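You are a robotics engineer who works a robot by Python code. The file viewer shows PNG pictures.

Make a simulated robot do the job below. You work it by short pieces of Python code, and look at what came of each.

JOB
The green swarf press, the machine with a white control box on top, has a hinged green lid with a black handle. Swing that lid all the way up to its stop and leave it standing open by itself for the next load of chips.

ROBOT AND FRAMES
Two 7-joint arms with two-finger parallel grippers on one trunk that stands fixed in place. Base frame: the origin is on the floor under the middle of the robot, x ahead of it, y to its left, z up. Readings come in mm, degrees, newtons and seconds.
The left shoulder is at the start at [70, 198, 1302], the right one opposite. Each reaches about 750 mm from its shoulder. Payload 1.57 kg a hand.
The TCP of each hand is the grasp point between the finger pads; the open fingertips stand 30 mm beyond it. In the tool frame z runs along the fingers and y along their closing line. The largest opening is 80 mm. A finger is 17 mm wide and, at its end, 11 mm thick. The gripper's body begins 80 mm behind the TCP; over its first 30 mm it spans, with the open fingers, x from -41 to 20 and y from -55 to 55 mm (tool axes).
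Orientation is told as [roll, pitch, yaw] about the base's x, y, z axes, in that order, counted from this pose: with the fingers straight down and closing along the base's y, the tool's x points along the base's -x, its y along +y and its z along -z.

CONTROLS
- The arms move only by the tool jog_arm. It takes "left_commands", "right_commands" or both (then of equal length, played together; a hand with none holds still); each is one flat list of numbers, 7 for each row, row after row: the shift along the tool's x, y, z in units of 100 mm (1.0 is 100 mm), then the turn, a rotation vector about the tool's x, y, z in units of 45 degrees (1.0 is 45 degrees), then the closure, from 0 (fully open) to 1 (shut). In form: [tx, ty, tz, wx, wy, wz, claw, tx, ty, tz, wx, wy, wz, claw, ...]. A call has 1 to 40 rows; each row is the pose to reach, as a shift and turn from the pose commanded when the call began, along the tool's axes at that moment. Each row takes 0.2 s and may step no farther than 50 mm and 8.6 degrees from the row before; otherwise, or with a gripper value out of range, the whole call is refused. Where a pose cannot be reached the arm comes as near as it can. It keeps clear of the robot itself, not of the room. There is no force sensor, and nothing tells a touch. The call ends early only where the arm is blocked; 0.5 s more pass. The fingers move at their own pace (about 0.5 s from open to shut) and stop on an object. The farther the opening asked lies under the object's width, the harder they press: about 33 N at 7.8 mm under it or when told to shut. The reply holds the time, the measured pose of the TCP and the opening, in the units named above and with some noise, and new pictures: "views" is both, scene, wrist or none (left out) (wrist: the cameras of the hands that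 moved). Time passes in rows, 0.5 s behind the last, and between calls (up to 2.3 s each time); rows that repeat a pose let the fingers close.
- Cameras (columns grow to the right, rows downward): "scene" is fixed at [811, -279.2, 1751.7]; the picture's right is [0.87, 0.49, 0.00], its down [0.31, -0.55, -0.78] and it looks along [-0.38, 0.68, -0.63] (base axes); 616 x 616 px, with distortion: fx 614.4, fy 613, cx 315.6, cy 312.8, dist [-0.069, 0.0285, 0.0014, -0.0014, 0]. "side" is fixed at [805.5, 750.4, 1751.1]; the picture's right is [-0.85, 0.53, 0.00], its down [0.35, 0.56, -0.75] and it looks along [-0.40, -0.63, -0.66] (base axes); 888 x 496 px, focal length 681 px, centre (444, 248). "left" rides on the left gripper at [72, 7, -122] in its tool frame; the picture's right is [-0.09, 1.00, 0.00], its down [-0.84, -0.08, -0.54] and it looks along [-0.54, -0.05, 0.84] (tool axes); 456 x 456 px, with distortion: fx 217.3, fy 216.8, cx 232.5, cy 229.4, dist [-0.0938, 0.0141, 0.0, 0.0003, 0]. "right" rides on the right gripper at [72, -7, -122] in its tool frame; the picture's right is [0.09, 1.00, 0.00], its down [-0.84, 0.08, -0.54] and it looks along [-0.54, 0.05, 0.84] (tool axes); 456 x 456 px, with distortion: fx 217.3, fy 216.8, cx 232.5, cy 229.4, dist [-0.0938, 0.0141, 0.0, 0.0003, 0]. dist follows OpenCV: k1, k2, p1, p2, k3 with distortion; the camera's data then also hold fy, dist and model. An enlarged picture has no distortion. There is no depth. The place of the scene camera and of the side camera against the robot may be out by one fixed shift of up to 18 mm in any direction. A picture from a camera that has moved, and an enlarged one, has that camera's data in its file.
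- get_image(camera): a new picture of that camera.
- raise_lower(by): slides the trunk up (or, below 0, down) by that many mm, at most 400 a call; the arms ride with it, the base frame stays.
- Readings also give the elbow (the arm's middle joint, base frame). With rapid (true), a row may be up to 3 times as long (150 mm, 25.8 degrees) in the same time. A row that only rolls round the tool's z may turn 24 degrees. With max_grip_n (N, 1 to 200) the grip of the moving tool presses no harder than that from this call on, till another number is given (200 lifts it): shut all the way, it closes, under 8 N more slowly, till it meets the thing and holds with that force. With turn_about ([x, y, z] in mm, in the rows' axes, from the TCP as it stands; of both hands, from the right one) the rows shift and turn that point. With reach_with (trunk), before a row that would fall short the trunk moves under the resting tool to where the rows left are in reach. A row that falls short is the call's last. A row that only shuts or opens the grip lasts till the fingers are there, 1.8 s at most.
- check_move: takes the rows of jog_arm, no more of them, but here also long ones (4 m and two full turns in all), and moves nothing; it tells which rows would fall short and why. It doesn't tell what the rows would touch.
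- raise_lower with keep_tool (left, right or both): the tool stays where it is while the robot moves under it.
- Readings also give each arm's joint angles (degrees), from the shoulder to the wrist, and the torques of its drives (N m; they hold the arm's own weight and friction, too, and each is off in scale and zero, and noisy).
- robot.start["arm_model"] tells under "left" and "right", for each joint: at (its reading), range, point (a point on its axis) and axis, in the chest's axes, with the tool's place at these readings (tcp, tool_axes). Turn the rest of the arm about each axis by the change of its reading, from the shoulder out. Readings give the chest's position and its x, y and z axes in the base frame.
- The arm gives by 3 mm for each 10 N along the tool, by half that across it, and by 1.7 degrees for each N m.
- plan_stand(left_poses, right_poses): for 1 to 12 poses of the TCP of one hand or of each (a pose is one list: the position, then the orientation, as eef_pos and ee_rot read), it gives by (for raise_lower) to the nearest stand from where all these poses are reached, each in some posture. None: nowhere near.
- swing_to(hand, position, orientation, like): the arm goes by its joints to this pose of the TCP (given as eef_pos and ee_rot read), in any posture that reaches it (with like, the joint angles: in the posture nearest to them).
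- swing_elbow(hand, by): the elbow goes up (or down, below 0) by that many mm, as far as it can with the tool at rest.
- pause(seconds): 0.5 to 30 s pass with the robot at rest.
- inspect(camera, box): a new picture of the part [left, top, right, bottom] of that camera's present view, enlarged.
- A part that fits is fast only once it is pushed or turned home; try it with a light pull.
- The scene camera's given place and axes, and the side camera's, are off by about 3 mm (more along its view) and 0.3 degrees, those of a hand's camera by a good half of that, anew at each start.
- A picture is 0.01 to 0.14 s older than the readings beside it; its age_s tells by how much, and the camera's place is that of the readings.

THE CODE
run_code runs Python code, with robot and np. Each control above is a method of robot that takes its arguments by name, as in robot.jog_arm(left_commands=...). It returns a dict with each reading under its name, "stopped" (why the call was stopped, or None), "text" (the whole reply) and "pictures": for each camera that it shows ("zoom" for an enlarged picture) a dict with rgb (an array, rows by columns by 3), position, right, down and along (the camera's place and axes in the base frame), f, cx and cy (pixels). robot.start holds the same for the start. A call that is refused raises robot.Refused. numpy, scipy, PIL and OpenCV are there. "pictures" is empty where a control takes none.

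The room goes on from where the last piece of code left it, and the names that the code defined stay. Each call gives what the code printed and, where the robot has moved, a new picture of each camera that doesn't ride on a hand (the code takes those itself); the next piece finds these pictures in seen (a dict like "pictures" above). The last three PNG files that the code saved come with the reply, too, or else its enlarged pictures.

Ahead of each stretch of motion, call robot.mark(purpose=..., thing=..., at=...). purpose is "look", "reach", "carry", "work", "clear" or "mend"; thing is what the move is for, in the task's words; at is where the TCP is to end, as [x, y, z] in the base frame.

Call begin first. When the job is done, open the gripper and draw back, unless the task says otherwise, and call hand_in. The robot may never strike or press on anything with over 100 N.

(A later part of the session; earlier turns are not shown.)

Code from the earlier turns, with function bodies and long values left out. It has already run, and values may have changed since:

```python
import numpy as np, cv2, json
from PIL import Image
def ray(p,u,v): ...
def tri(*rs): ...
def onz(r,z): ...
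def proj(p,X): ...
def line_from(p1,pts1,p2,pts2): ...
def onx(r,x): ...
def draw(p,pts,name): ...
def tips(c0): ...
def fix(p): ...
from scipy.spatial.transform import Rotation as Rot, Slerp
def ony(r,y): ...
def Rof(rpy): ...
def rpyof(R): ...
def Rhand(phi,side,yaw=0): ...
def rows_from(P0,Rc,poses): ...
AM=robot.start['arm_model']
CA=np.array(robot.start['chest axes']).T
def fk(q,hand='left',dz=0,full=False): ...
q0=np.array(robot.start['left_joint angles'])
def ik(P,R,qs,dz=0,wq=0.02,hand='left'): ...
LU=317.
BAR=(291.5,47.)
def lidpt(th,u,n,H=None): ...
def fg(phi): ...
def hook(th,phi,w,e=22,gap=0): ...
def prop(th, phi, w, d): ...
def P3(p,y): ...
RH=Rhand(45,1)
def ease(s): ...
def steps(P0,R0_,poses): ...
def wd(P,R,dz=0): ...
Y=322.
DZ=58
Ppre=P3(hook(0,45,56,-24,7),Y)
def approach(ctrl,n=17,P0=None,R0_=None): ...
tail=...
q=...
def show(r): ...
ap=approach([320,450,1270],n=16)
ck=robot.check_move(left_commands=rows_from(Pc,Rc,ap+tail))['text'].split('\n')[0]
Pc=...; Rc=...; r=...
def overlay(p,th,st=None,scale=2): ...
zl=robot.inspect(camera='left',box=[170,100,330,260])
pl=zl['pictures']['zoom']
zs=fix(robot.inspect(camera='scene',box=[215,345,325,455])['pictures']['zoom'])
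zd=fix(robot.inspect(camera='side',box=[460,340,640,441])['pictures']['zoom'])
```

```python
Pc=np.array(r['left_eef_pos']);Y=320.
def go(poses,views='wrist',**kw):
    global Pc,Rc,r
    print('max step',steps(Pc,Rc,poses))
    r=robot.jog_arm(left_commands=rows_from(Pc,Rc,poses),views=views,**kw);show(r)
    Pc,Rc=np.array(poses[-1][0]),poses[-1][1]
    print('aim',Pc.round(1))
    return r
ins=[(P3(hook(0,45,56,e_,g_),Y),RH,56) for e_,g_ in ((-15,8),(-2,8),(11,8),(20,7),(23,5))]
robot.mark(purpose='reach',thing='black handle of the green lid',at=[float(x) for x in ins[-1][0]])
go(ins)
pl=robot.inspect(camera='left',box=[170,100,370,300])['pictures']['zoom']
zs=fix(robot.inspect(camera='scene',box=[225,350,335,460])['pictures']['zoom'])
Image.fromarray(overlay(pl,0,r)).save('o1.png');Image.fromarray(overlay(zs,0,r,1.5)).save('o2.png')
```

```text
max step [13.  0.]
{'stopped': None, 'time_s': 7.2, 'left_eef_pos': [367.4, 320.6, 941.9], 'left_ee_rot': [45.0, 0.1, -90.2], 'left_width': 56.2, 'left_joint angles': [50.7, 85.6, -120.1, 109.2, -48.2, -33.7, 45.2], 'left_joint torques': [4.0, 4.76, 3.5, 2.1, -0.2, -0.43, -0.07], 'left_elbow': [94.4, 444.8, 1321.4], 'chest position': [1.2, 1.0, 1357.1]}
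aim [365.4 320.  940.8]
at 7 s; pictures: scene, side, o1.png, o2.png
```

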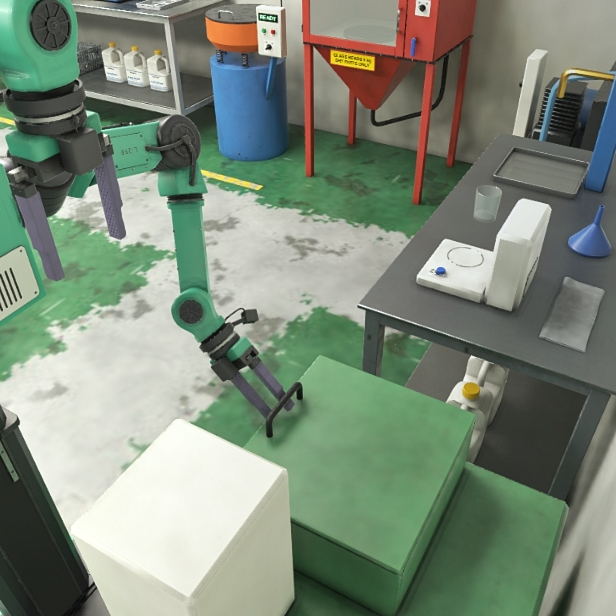

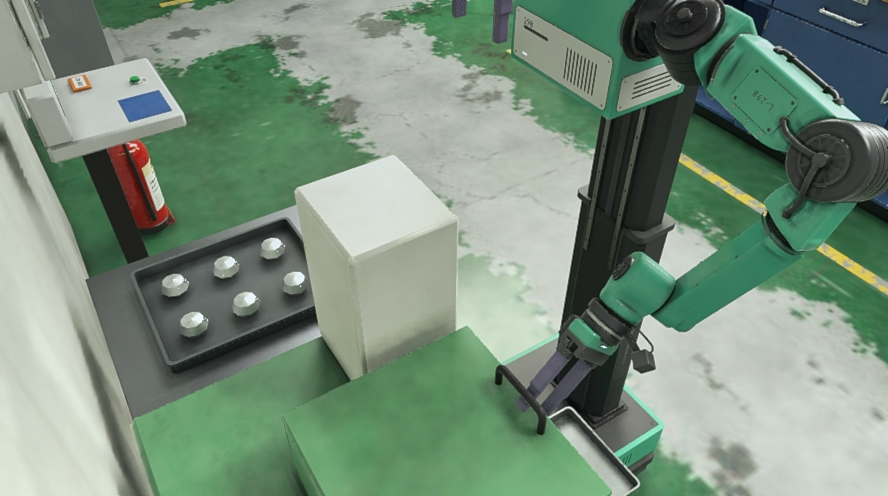

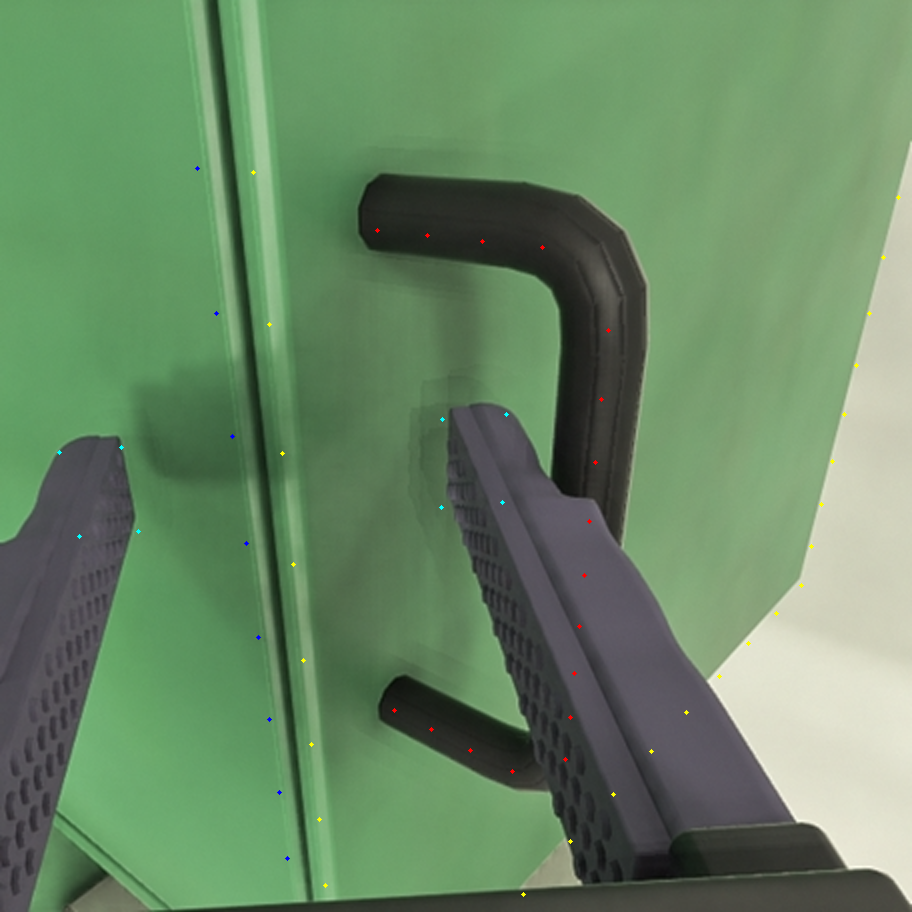

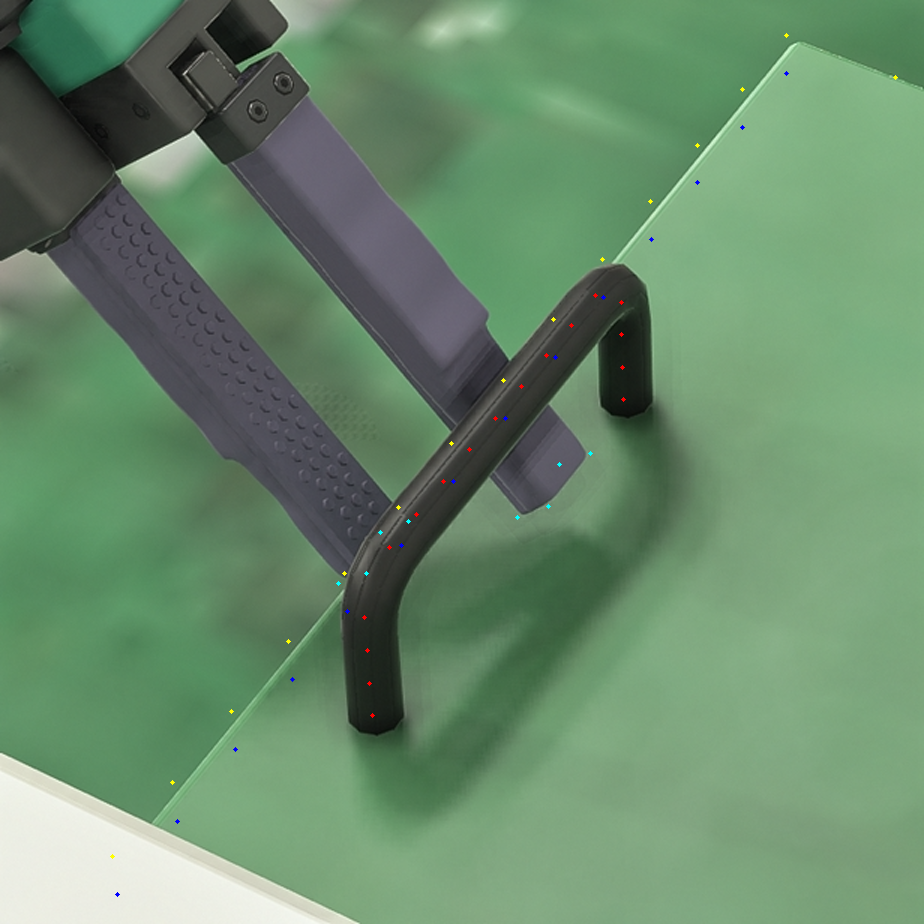

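```python
ths=[0,1,2.5,5,8.5,13,18,23,28,33,37.5,41,43.5,45]
arc=[(P3(hook(t,45,56,23,0),Y),RH,56) for t in ths]
ck=robot.check_move(left_commands=rows_from(Pc,Rc,arc))['text'].split('\n')[0];print(ck)
if 'fall short' not in ck:
    robot.mark(purpose='work',thing='green lid of the swarf press',at=[float(x) for x in arc[-1][0]])
    go(arc)
    pl=r['pictures']['left']
    zs=fix(robot.inspect(camera='scene',box=[250,230,570,616])['pictures']['zoom'])
    zd=fix(robot.inspect(camera='side',box=[240,230,700,496])['pictures']['zoom'])
    Image.fromarray(overlay(pl,45,r)).save('o1.png');Image.fromarray(overlay(zs,45,r,1.5)).save('o2.png');Image.fromarray(overlay(zd,45,r,1.5)).save('o3.png')
```

```text
every row is in reach
max step [25.8  0. ]
{'stopped': None, 'time_s': 10.3, 'left_eef_pos': [486.7, 321.8, 1137.0], 'left_ee_rot': [45.0, 0.1, -90.1], 'left_width': 55.5, 'left_joint angles': [58.8, 93.6, -84.2, 131.3, 30.2, -41.8, -23.1], 'left_joint torques': [7.15, 3.35, 8.17, 0.76, -1.61, 0.61, 0.0], 'left_elbow': [80.5, 450.7, 1352.4], 'chest position': [-0.5, 0.1, 1358.3]}
aim [ 487.6  320.  1136.7]
at 10 s; pictures: scene, side, o1.png, o2.png, o3.png
```

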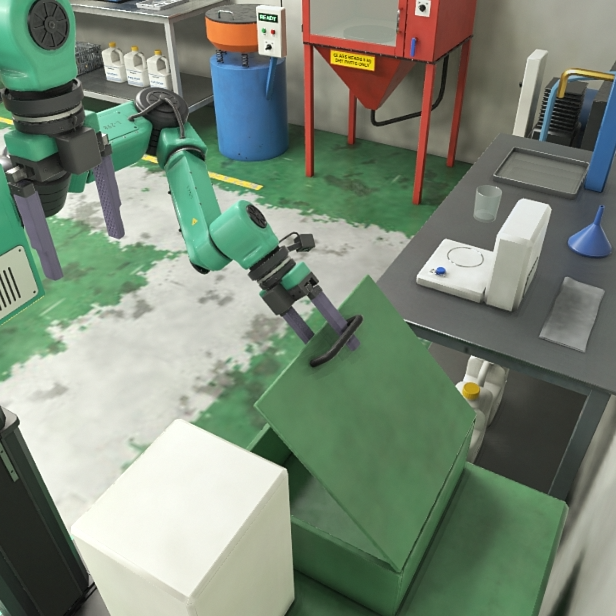

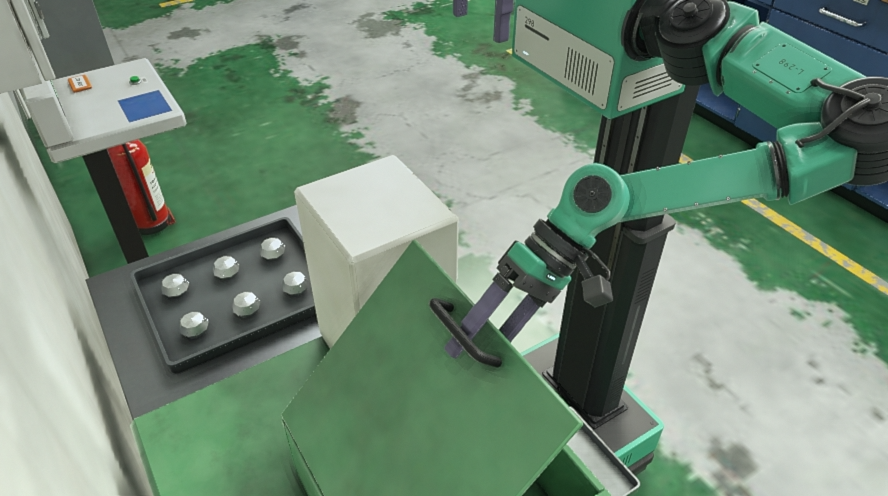

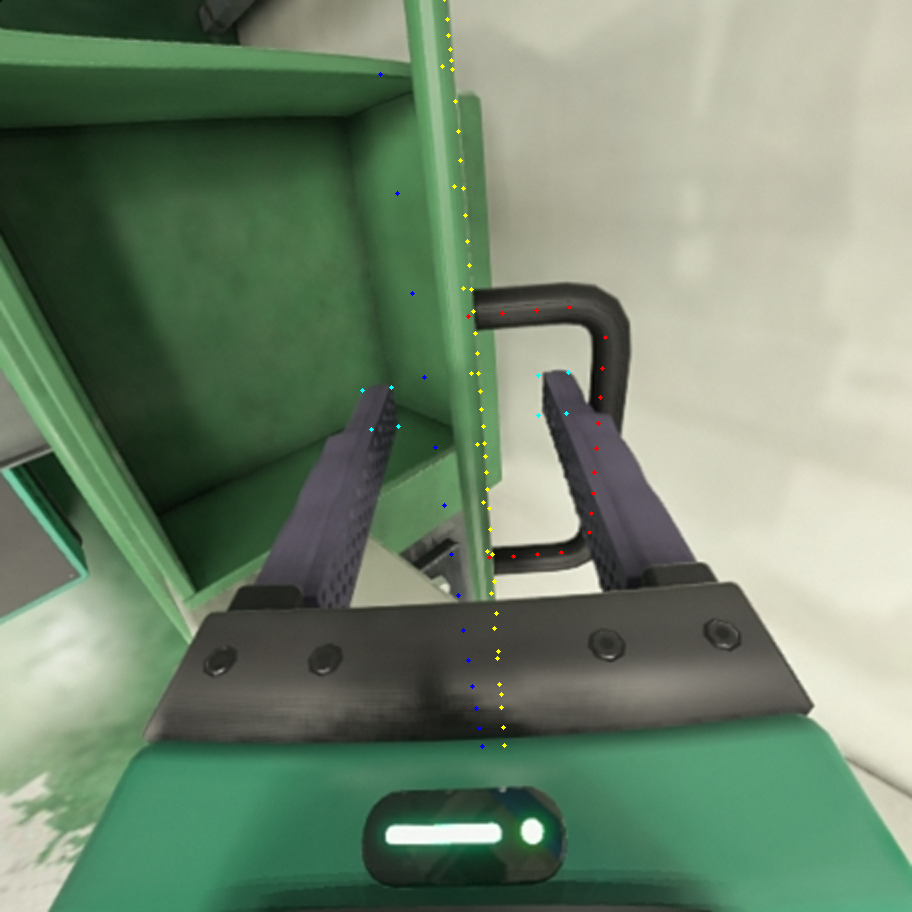

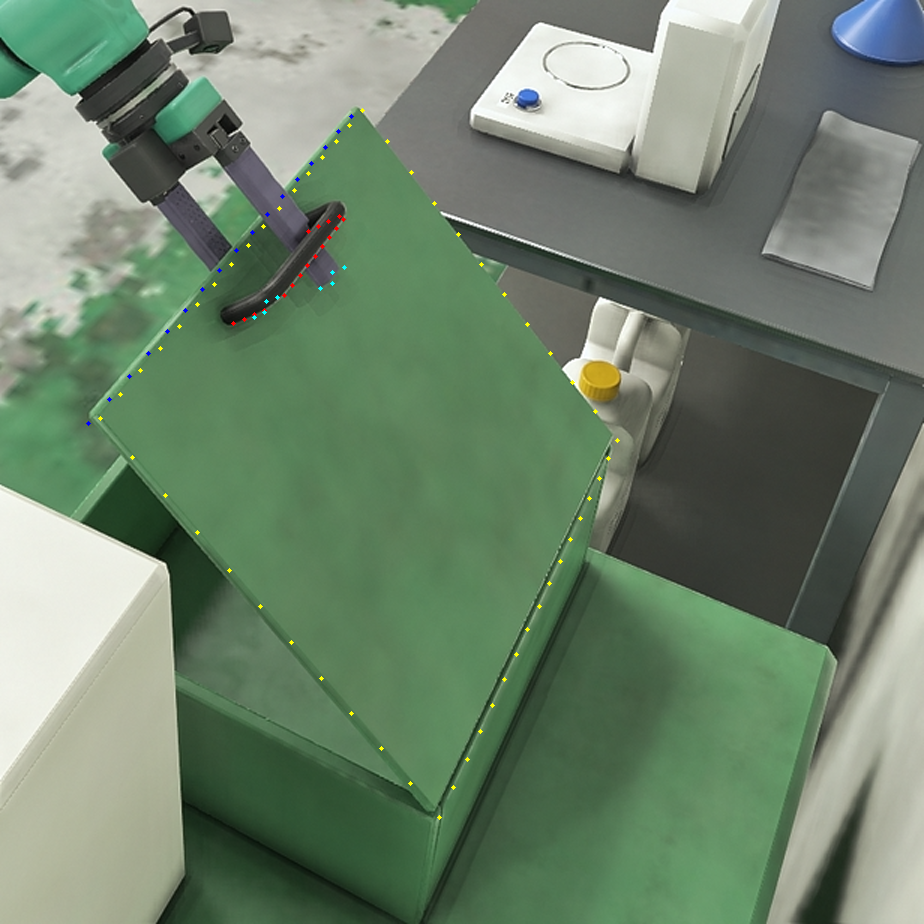

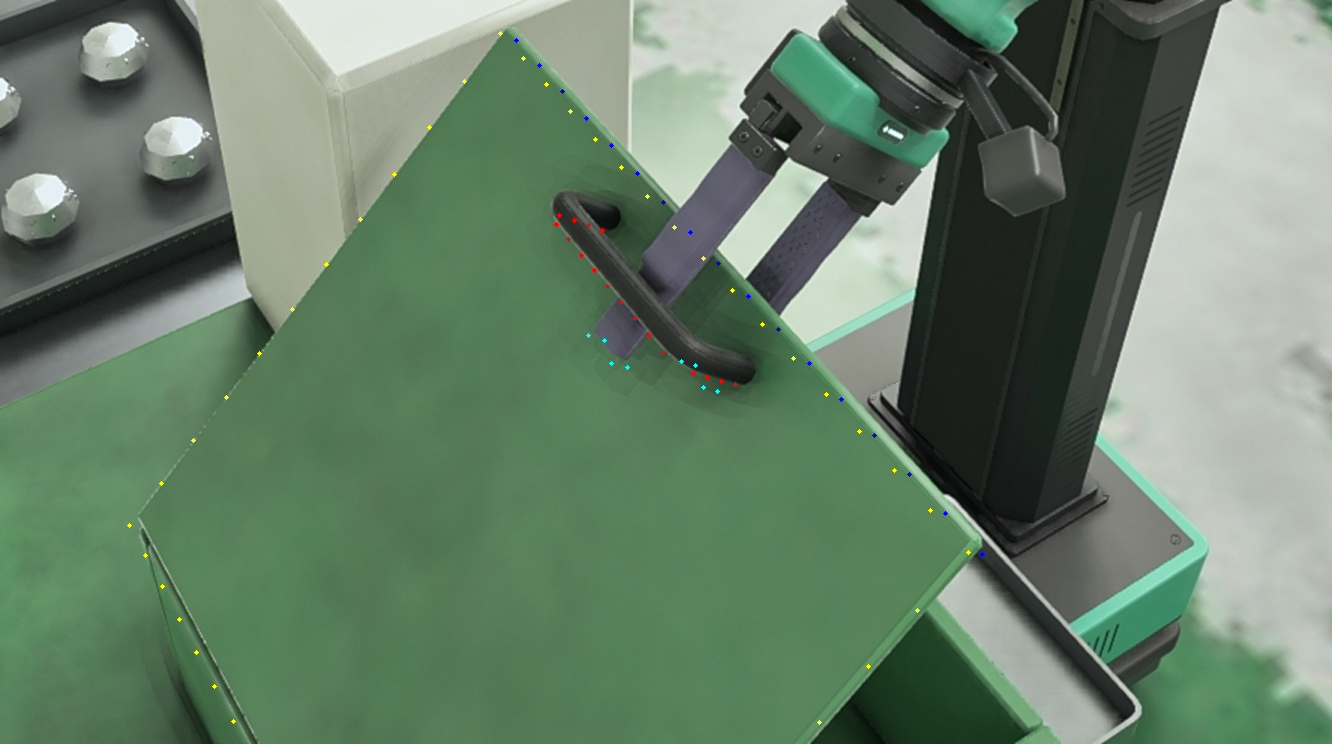

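```python
print('front -y',tri(ray(zs,93/1.5,413/1.5),ray(zd,508/1.5,30/1.5)))
print('front +y',tri(ray(zs,359/1.5,109/1.5),ray(zd,976/1.5,542/1.5)))
print('back -y',tri(ray(zs,436/1.5,806/1.5),ray(zd,139/1.5,517/1.5)))
za=fix(robot.inspect(camera='scene',box=[280,290,383,393])['pictures']['zoom'])
zb=fix(robot.inspect(camera='side',box=[400,285,560,375])['pictures']['zoom'])
zc=robot.inspect(camera='left',box=[170,120,330,280])['pictures']['zoom']
# new model: hinge on the top back edge, n measured from the top face
H=np.array([697.,930.]);BAR=(291.5,41.);TH=7.;LU=316.
def overlay(p,th,st=None,scale=2):
    im=cv2.resize(p['rgb'],None,fx=scale,fy=scale,interpolation=cv2.INTER_CUBIC)
    def dot(X,col):
        if (np.array(X)-p['position'])@p['along']<20: return
        u,v=proj(p,X)
        if abs(u)<5000 and abs(v)<5000: cv2.circle(im,(int(round((u+.5)*scale-.5)),int(round((v+.5)*scale-.5))),2,col,-1)
    for y in np.arange(270,351,10): dot(P3(lidpt(th,*BAR),y),(255,0,0))
    for y in (260,360):
        for n in (0,10,20,30): dot(P3(lidpt(th,BAR[0],n),y),(255,0,0))
    for y in np.arange(142,479,21):
        dot(P3(lidpt(th,LU,0),y),(255,255,0));dot(P3(lidpt(th,LU,-TH),y),(0,0,255))
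    for u in np.linspace(0,LU,12):
        for y in (142,478): dot(P3(lidpt(th,u,0),y),(255,255,0))
    if st is not None:
        P=np.array(st['left_eef_pos']);R=Rof(st['left_ee_rot']);w=st['left_width']
        for sx in (-8.5,8.5):
            for yy in (w/2,w/2+11,-w/2,-w/2-11): dot(P+R@[sx,yy,30],(0,255,255))
    return im
Image.fromarray(overlay(za,45.3,r,1.5)).save('o1.png');Image.fromarray(overlay(zb,45.3,r,1.5)).save('o2.png');Image.fromarray(overlay(zc,45.3,r,2)).save('o3.png')
```

```text
front -y (array([ 472.7,  142.7, 1153.1]), [0.3, 0.3])
front +y (array([ 473.8,  477.3, 1153.1]), [1.4, 1.4])
back -y (array([696.8, 144.4, 933.3]), [0.9, 0.9])
at 10 s; pictures: o1.png, o2.png, o3.png
```

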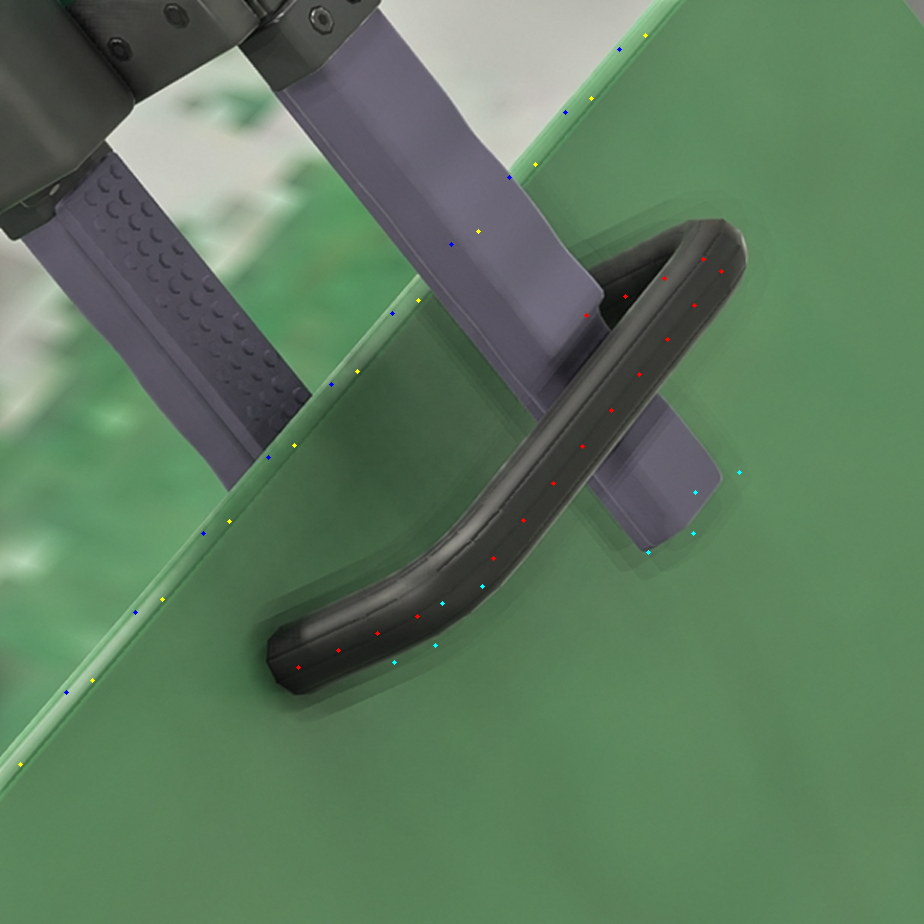

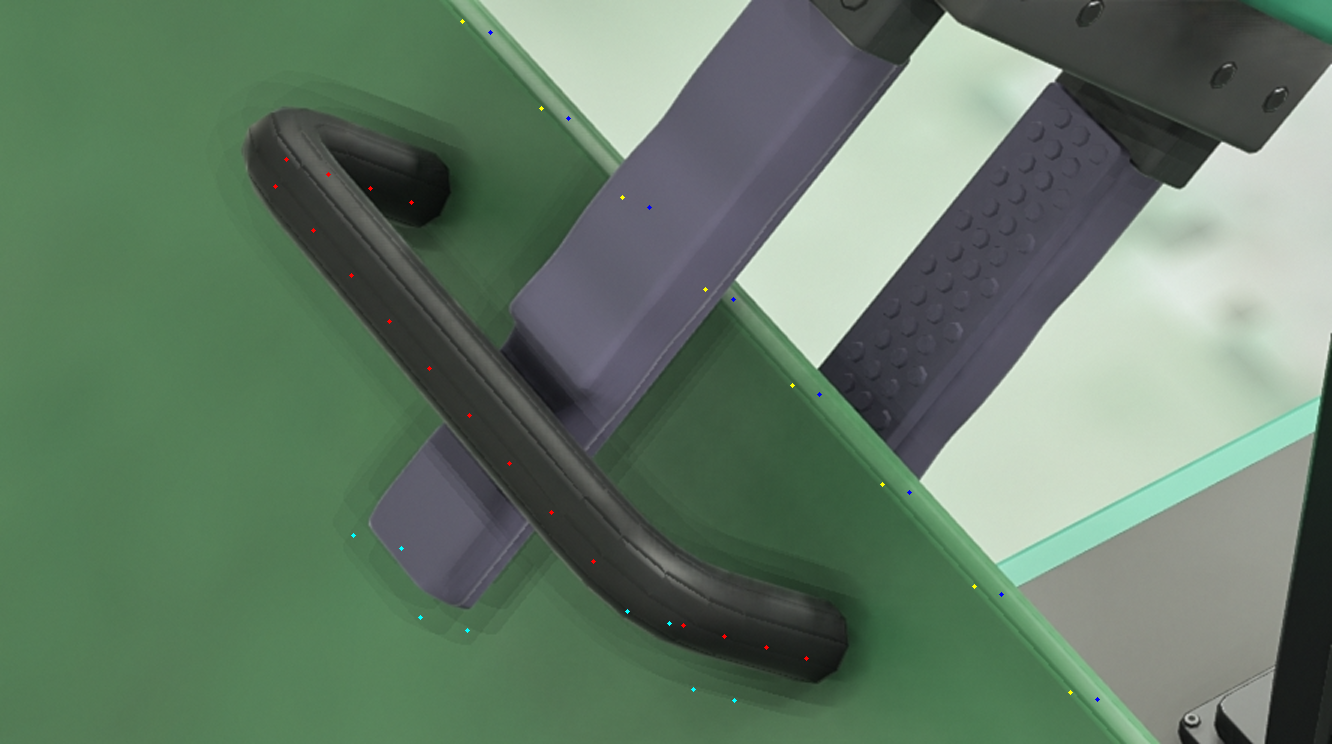

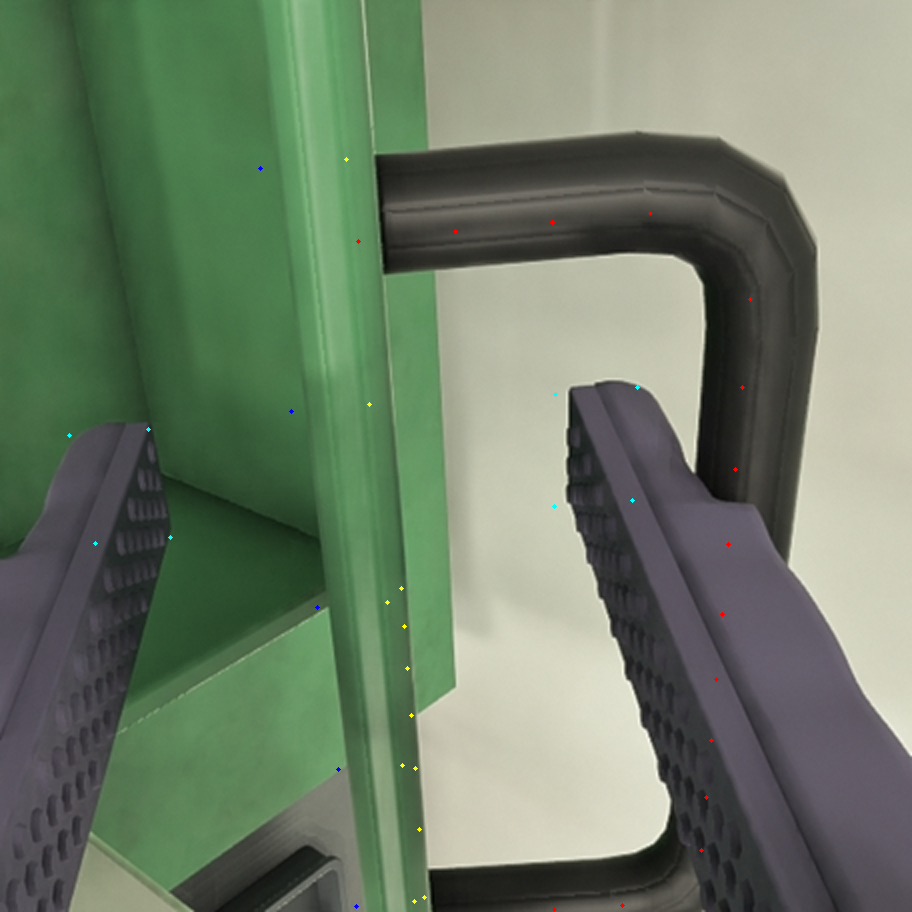

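```python
BAR=(291.5,40.);TH=8.;LU=316.;RB=5.7
def hook(th,phi,w,e=23,gap=0):
    f,g=fg(phi);return lidpt(th,*BAR)-(30-e)*f-(w/2+10.5+RB+gap)*g
def cage(th,phi,w,s):
    # lower fingertip on the underside; upper fingertip s mm beyond the lid's top corner
    f,g=fg(phi);a=np.radians(th-phi);c=w-(TH+s*np.sin(a))/np.cos(a)
    return lidpt(th,LU,0)+(s-30)*f+(c-w/2)*g
def lean(th,phi,w,s):
    # lid's top corner leans on the upper finger's pad
    f,g=fg(phi);return lidpt(th,LU,0)+(s-30)*f-w/2*g
def report(T,th,phi,w):
    f,g=fg(phi);t=np.radians(th);nn=np.array([np.sin(t),np.cos(t)])
    K=lidpt(th,LU,0)-T;B=lidpt(th,*BAR)-T
    c=w/2-K@g;s=30-K@f;low=-TH-(T+30*f-w/2*g-H)@nn
    bf,bg=B@f,B@g
    db=np.hypot(max(bf-30,0),max(bg-w/2-10.5,w/2-bg,0))-RB
    return f'th {th} w {w} corner clr {c:.1f} overlap {s:.1f} lower gap {low:.1f} bar clr {db:.1f}'
print(report(np.array([Pc[0],Pc[2]]),45.4,45,55.5))
plan=[(47,hook(47,45,46),46,320),(50,hook(50,45,41),41,320),(53.5,hook(53.5,45,36,22),36,320),(57.5,cage(57.5,45,31,44),31,320),
      (62,cage(62,45,31,36),31,320),(66.5,cage(66.5,45,31,29),31,318),(71,cage(71,45,37,27),37,314),(75.5,cage(75.5,45,43,27),43,309),
      (79.5,cage(79.5,45,49,28),49,304),(83,cage(83,45,49,29),49,300),(86,cage(86,45,54,30),54,297),(88,cage(88,45,54,31),54,296)]
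for th,T,w,y in plan: print(report(T,th,45,w),T.round(0),wd(P3(T,y),RH,DZ))
arc2=[(P3(T,y),RH,w) for th,T,w,y in plan]
end=[]
for th,ph,w,s in ((95,45,70,28),(100,45,80,26),(105,41,80,20),(108,37,80,15),(110,34,80,12)):
    T=lean(th,ph,w,s);end.append((P3(T,296),Rhand(ph,1),w));print(report(T,th,ph,w),T.round(0),wd(P3(T,296),Rhand(ph,1),DZ))
print(steps(Pc,Rc,arc2),robot.check_move(left_commands=rows_from(Pc,Rc,arc2+end))['text'].split('\n')[0])
```

```text
th 45.4 w 55.5 corner clr 23.6 overlap 51.7 lower gap 23.5 bar clr 0.0
th 47 w 46 corner clr 22.9 overlap 48.9 lower gap 13.4 bar clr 0.0 [ 495. 1148.] 309
th 50 w 41 corner clr 21.5 overlap 50.9 lower gap 7.0 bar clr 0.0 [ 509. 1158.] 321
th 53.5 w 36 corner clr 19.7 overlap 52.1 lower gap 0.4 bar clr -0.0 [ 526. 1170.] 334
th 57.5 w 31 corner clr 13.1 overlap 44.0 lower gap 0.0 bar clr 4.5 [ 535. 1185.] 341
th 62 w 31 corner clr 11.6 overlap 36.0 lower gap -0.0 bar clr 3.3 [ 550. 1202.] 354
th 66.5 w 31 corner clr 11.0 overlap 29.0 lower gap 0.0 bar clr 5.1 [ 567. 1217.] 370
th 71 w 37 corner clr 14.9 overlap 27.0 lower gap 0.0 bar clr 6.9 [ 589. 1228.] 390
th 75.5 w 43 corner clr 17.8 overlap 27.0 lower gap -0.0 bar clr 8.7 [ 613. 1235.] 412
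th 79.5 w 49 corner clr 20.0 overlap 28.0 lower gap -0.0 bar clr 9.2 [ 635. 1239.] 431
th 83 w 49 corner clr 16.2 overlap 29.0 lower gap -0.0 bar clr 9.2 [ 652. 1238.] 447
th 86 w 54 corner clr 17.3 overlap 30.0 lower gap 0.0 bar clr 9.4 [ 668. 1238.] 462
th 88 w 54 corner clr 14.2 overlap 31.0 lower gap -0.0 bar clr 8.6 [ 678. 1236.] 471
th 95 w 70 corner clr -0.0 overlap 28.0 lower gap 15.5 bar clr 12.7 [ 698. 1221.] 491
th 100 w 80 corner clr 0.0 overlap 26.0 lower gap 16.6 bar clr 15.1 [ 721. 1216.] 513
th 105 w 80 corner clr 0.0 overlap 20.0 lower gap 9.1 bar clr 21.4 [ 745. 1212.] 527
th 108 w 80 corner clr 0.0 overlap 15.0 lower gap 3.9 bar clr 26.7 [ 759. 1208.] 531
th 110 w 80 corner clr -0.0 overlap 12.0 lower gap -0.3 bar clr 29.9 [ 768. 1204.] 535
[25.3  0. ] every row is in reach
at 10 s; pictures: scene, side
```

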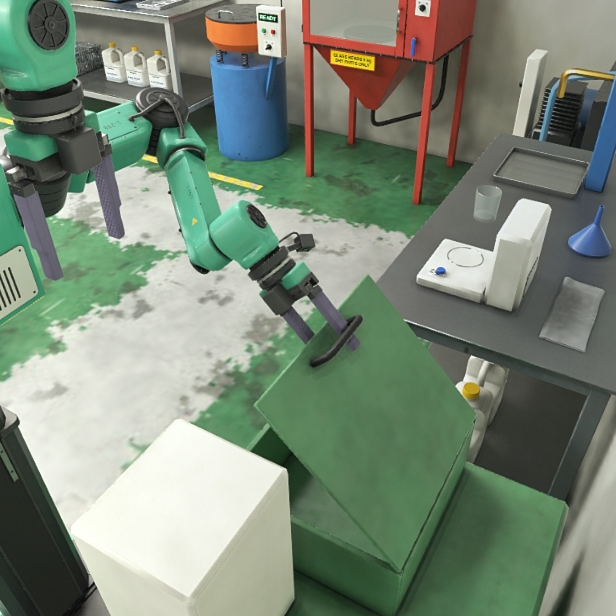

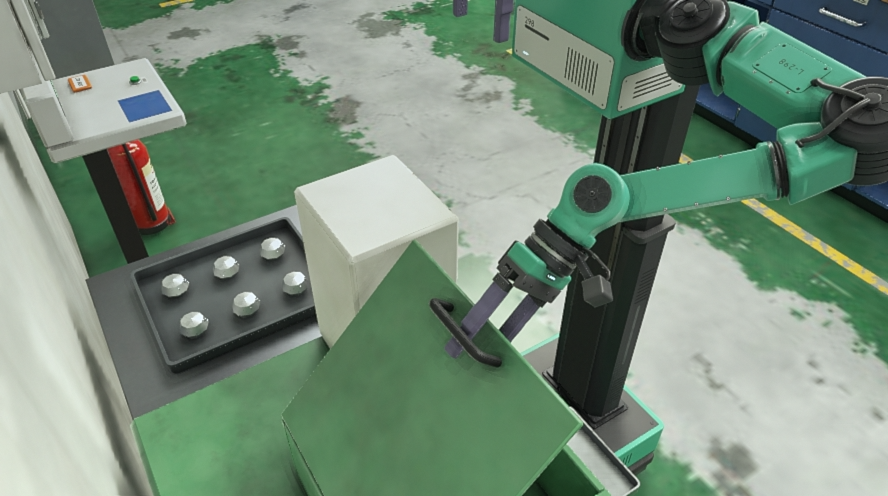

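```python
ws=[44,38,31,31,31,31,38,44,49,54,54,54]
arc2=[(P3(T,y),RH,w2) for (th,T,w,y),w2 in zip(plan,ws)]
robot.mark(purpose='work',thing='green lid of the swarf press',at=[float(x) for x in arc2[-1][0]])
go(arc2)
def look(th):
    global zc,za,zb
    zc=robot.inspect(camera='left',box=[130,90,370,330])['pictures']['zoom']
    za=fix(robot.inspect(camera='scene',box=[380,200,616,436])['pictures']['zoom'])
    zb=fix(robot.inspect(camera='side',box=[130,190,560,470])['pictures']['zoom'])
    Image.fromarray(overlay(zc,th,r,2)).save('o1.png');Image.fromarray(overlay(za,th,r,1.5)).save('o2.png');Image.fromarray(overlay(zb,th,r,1.5)).save('o3.png')
look(88)
```

```text
max step [25.3  0. ]
{'stopped': None, 'time_s': 13.6, 'left_eef_pos': [678.0, 299.8, 1237.3], 'left_ee_rot': [45.0, 0.0, -90.2], 'left_width': 54.2, 'left_joint angles': [79.8, 51.4, -74.1, 84.5, 57.2, -59.2, -52.7], 'left_joint torques': [12.01, 1.13, 7.35, 1.28, -1.14, 0.5, -0.01], 'left_elbow': [245.3, 376.7, 1330.3], 'chest position': [4.0, 2.3, 1355.2]}
aim [ 677.6  296.  1236. ]
at 14 s; pictures: scene, side, o1.png, o2.png, o3.png
```

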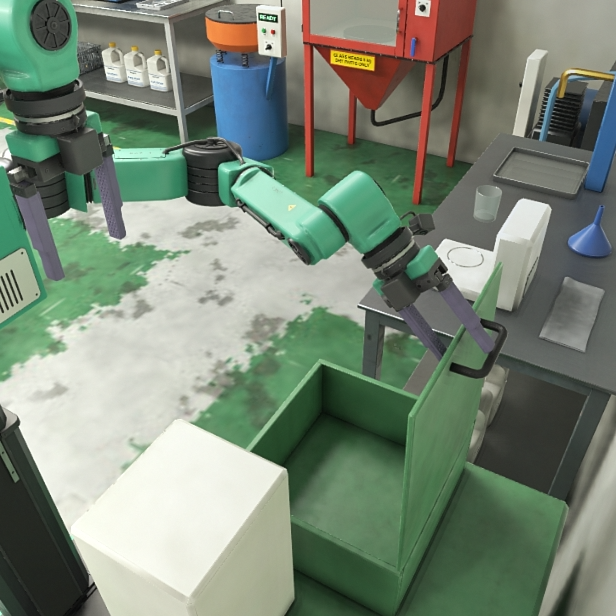

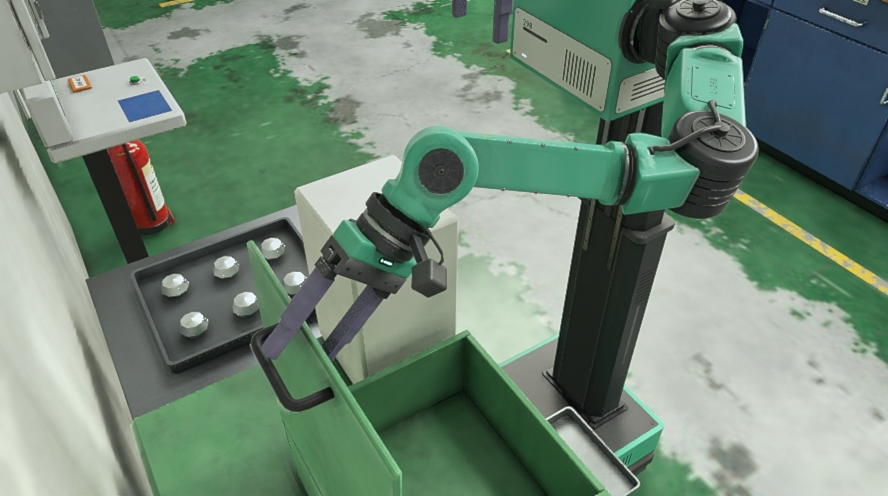

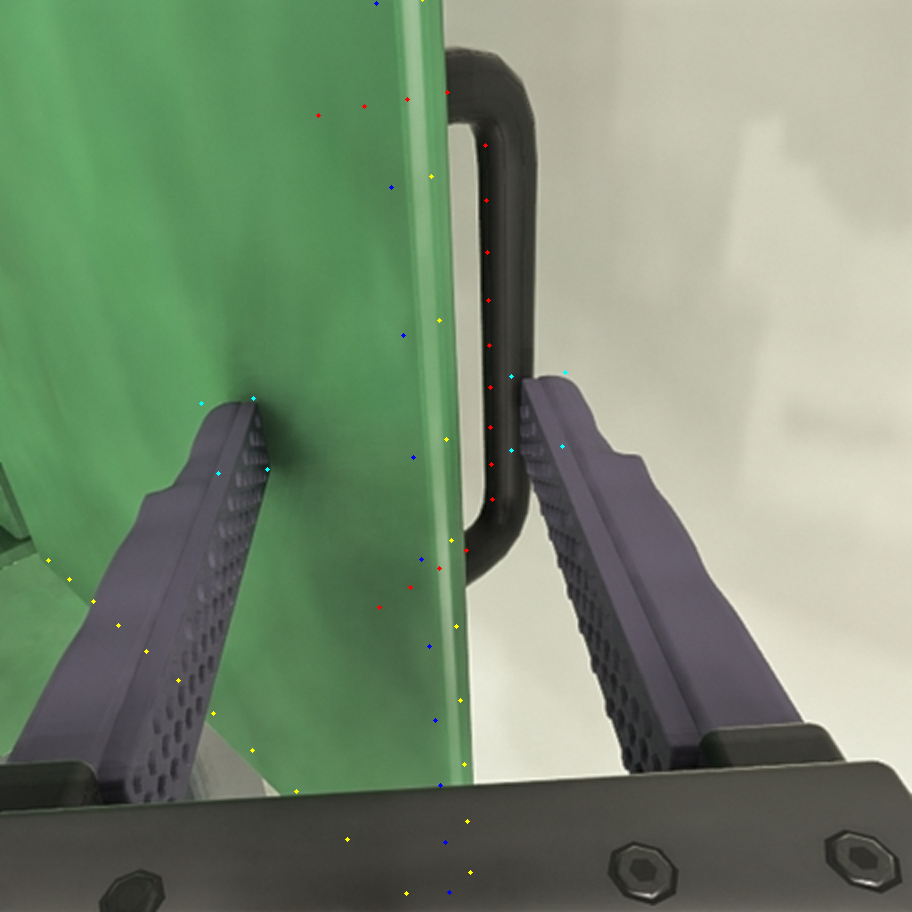

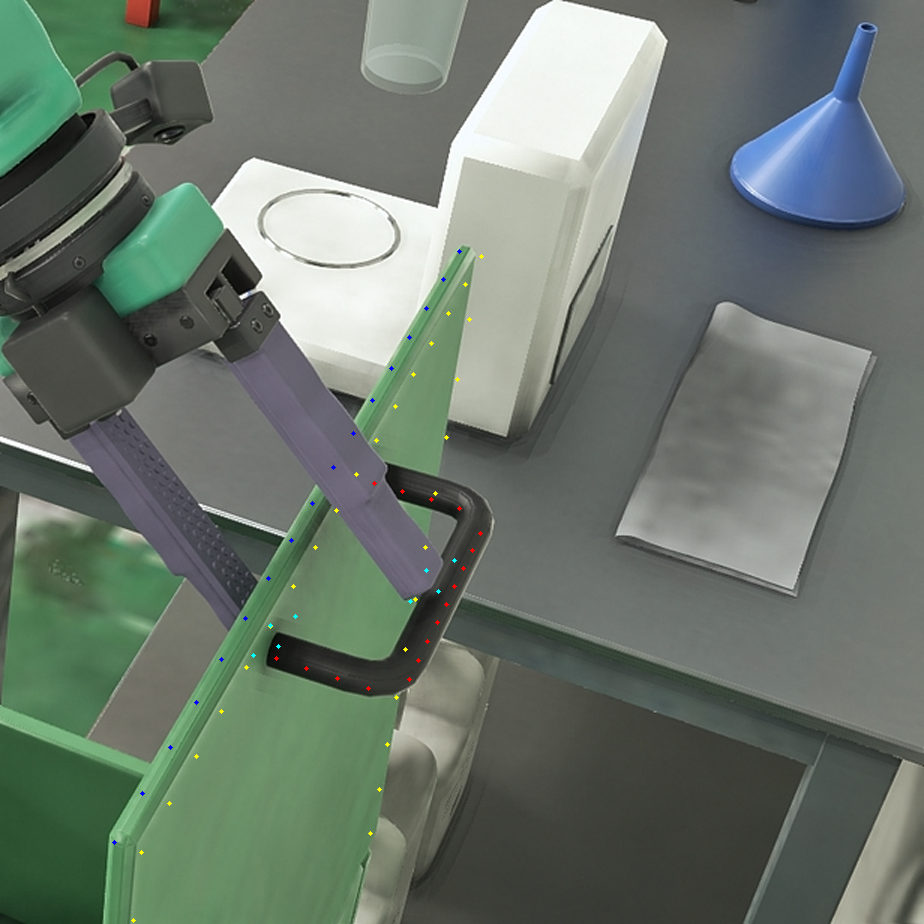

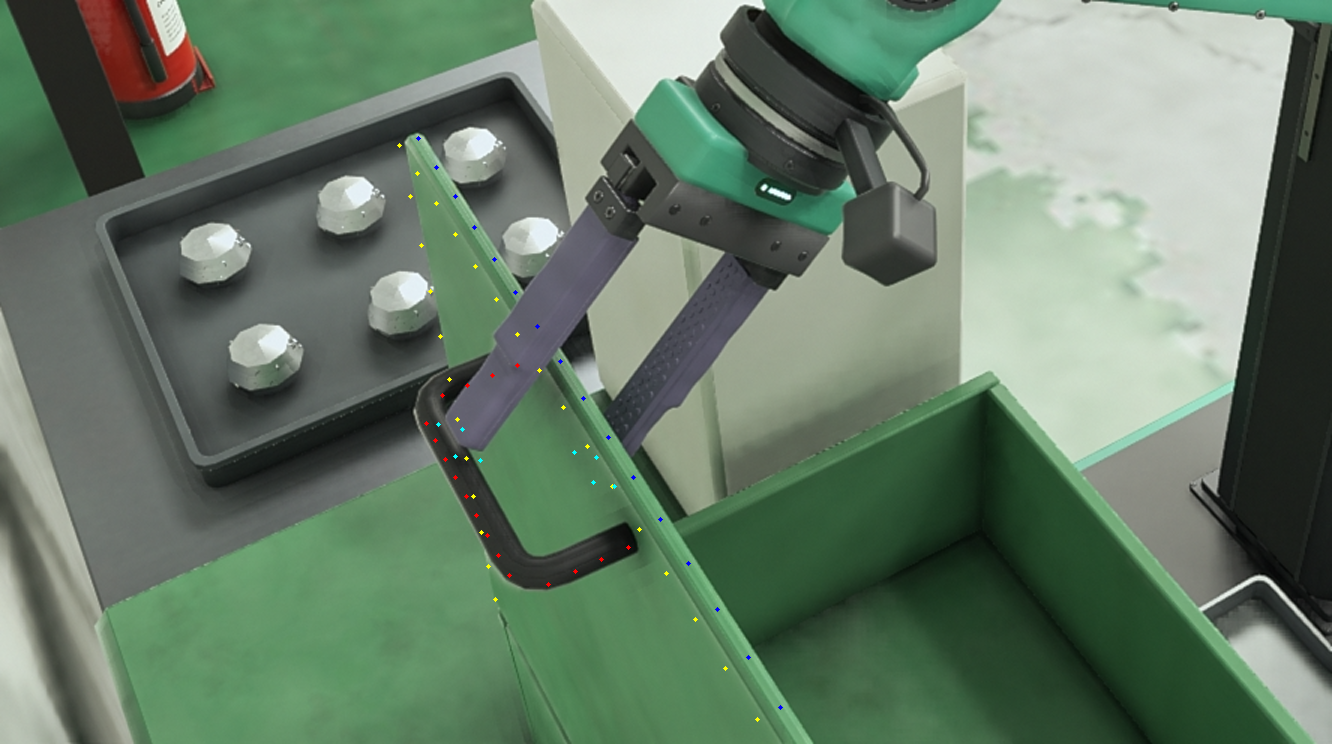

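```python
def axes(q):
    m=AM['left'];R=np.eye(3);A=[]
    for i in range(7):
        ax=np.array(m['axis'][i]);ax=ax/np.linalg.norm(ax);A.append(CA@R@ax)
        R=R@Rot.from_rotvec(ax*np.radians(q[i]-m['at'][i])).as_matrix()
    return A
def wm(q,t):
    A=axes(q);M=np.linalg.solve(np.array(A[4:7]),np.array(t[4:7]));return M.round(2),[round(float(a[1]),2) for a in A[4:6]]
print('start down',wm(q0,robot.start['left_joint torques']))
print('pre',wm([50.3,96.3,-121.7,119.8,-51.8,-34.3,42.6],[1.99,4.81,3.3,2.32,-0.25,-0.45,-0.05]))
print('ins',wm([50.7,85.6,-120.1,109.2,-48.2,-33.7,45.2],[4.0,4.76,3.5,2.1,-0.2,-0.43,-0.07]))
print('45',wm([58.8,93.6,-84.2,131.3,30.2,-41.8,-23.1],[7.15,3.35,8.17,0.76,-1.61,0.61,0.0]))
print('88',wm(r['left_joint angles'],r['left_joint torques']))
print('top corners',tri(ray(za,121/1.5,838/1.5),ray(zb,414/1.5,138/1.5)))
for th,ph,w,s in ((89.5,45,60,31),(91.5,45,66,31),(93,45,72,31),(94,45,72,31)):
    T=cage(th,ph,w,s);print(report(T,th,ph,w),T.round(0))
    for t2 in np.arange(th,th+8,0.25):
        f_,g_=fg(ph)
        if w/2-(lidpt(t2,LU,0)-T)@g_<0: print('    would lean at',report(T,t2,ph,w));break
```

```text
start down (array([ 0.79, -0.25, -0.03]), [0.32, -0.94])
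pre (array([ 0.09, -0.58,  0.02]), [0.41, 0.68])
ins (array([ 0.13, -0.49,  0.04]), [0.39, 0.71])
45 (array([ 0.28, -2.46,  0.27]), [0.61, -0.39])
88 (array([ 0.53, -1.2 ,  0.53]), [0.52, -0.8])
top corners (array([ 679.6,  142.9, 1247.1]), [0.0, 0.0])
th 89.5 w 60 corner clr 18.3 overlap 31.0 lower gap -0.0 bar clr 10.4 [ 687. 1237.]
    would lean at th 94.5 w 60 corner clr -0.5 overlap 10.8 lower gap 23.0 bar clr 29.8
th 91.5 w 66 corner clr 21.7 overlap 31.0 lower gap -0.0 bar clr 13.4 [ 698. 1237.]
    would lean at th 97.75 w 66 corner clr -0.6 overlap 4.8 lower gap 28.5 bar clr 36.2
th 93 w 72 corner clr 25.6 overlap 31.0 lower gap 0.0 bar clr 17.1 [ 707. 1238.]
    would lean at th 100.75 w 72 corner clr -0.8 overlap -2.6 lower gap 35.1 bar clr 43.8
th 94 w 72 corner clr 24.1 overlap 31.0 lower gap -0.0 bar clr 16.7 [ 711. 1236.]
    would lean at th 101.25 w 72 corner clr -0.1 overlap -0.8 lower gap 32.7 bar clr 41.9
at 14 s; pictures: none, as the robot has not moved
```

```python
Y2=296.
seq=[(cage(89.5,45,54,32),54),(cage(91,45,54,33),54),(cage(92.5,45,54,34),54),(lean(94.7,45,62,31),64),(lean(96,45,72,30),74),(lean(97,45,80,30),80)]
arc3=[(P3(T,Y2),RH,w) for T,w in seq];print([p[0].round(0).tolist() for p in arc3])
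robot.mark(purpose='work',thing='green lid of the swarf press',at=[float(x) for x in arc3[-1][0]])
go(arc3);print(wm(r['left_joint angles'],r['left_joint torques']))
look(97)
```

```text
[[685.0, 296.0, 1233.0], [691.0, 296.0, 1231.0], [698.0, 296.0, 1227.0], [702.0, 296.0, 1222.0], [705.0, 296.0, 1219.0], [707.0, 296.0, 1215.0]]
max step [7.4 0. ]
{'stopped': None, 'time_s': 15.3, 'left_eef_pos': [706.6, 298.3, 1221.2], 'left_ee_rot': [45.8, 0.0, -90.1], 'left_width': 80.1, 'left_joint angles': [79.3, 44.4, -74.9, 72.8, 57.0, -54.6, -56.5], 'left_joint torques': [9.54, 0.22, 3.89, 0.56, -0.1, -0.54, -0.09], 'left_elbow': [265.0, 353.0, 1326.7], 'chest position': [2.5, 0.6, 1355.3]}
aim [ 707.2  296.  1215.4]
(array([0.31, 0.42, 0.19]), [0.45, -0.83])
at 15 s; pictures: scene, side, o1.png, o2.png, o3.png
```

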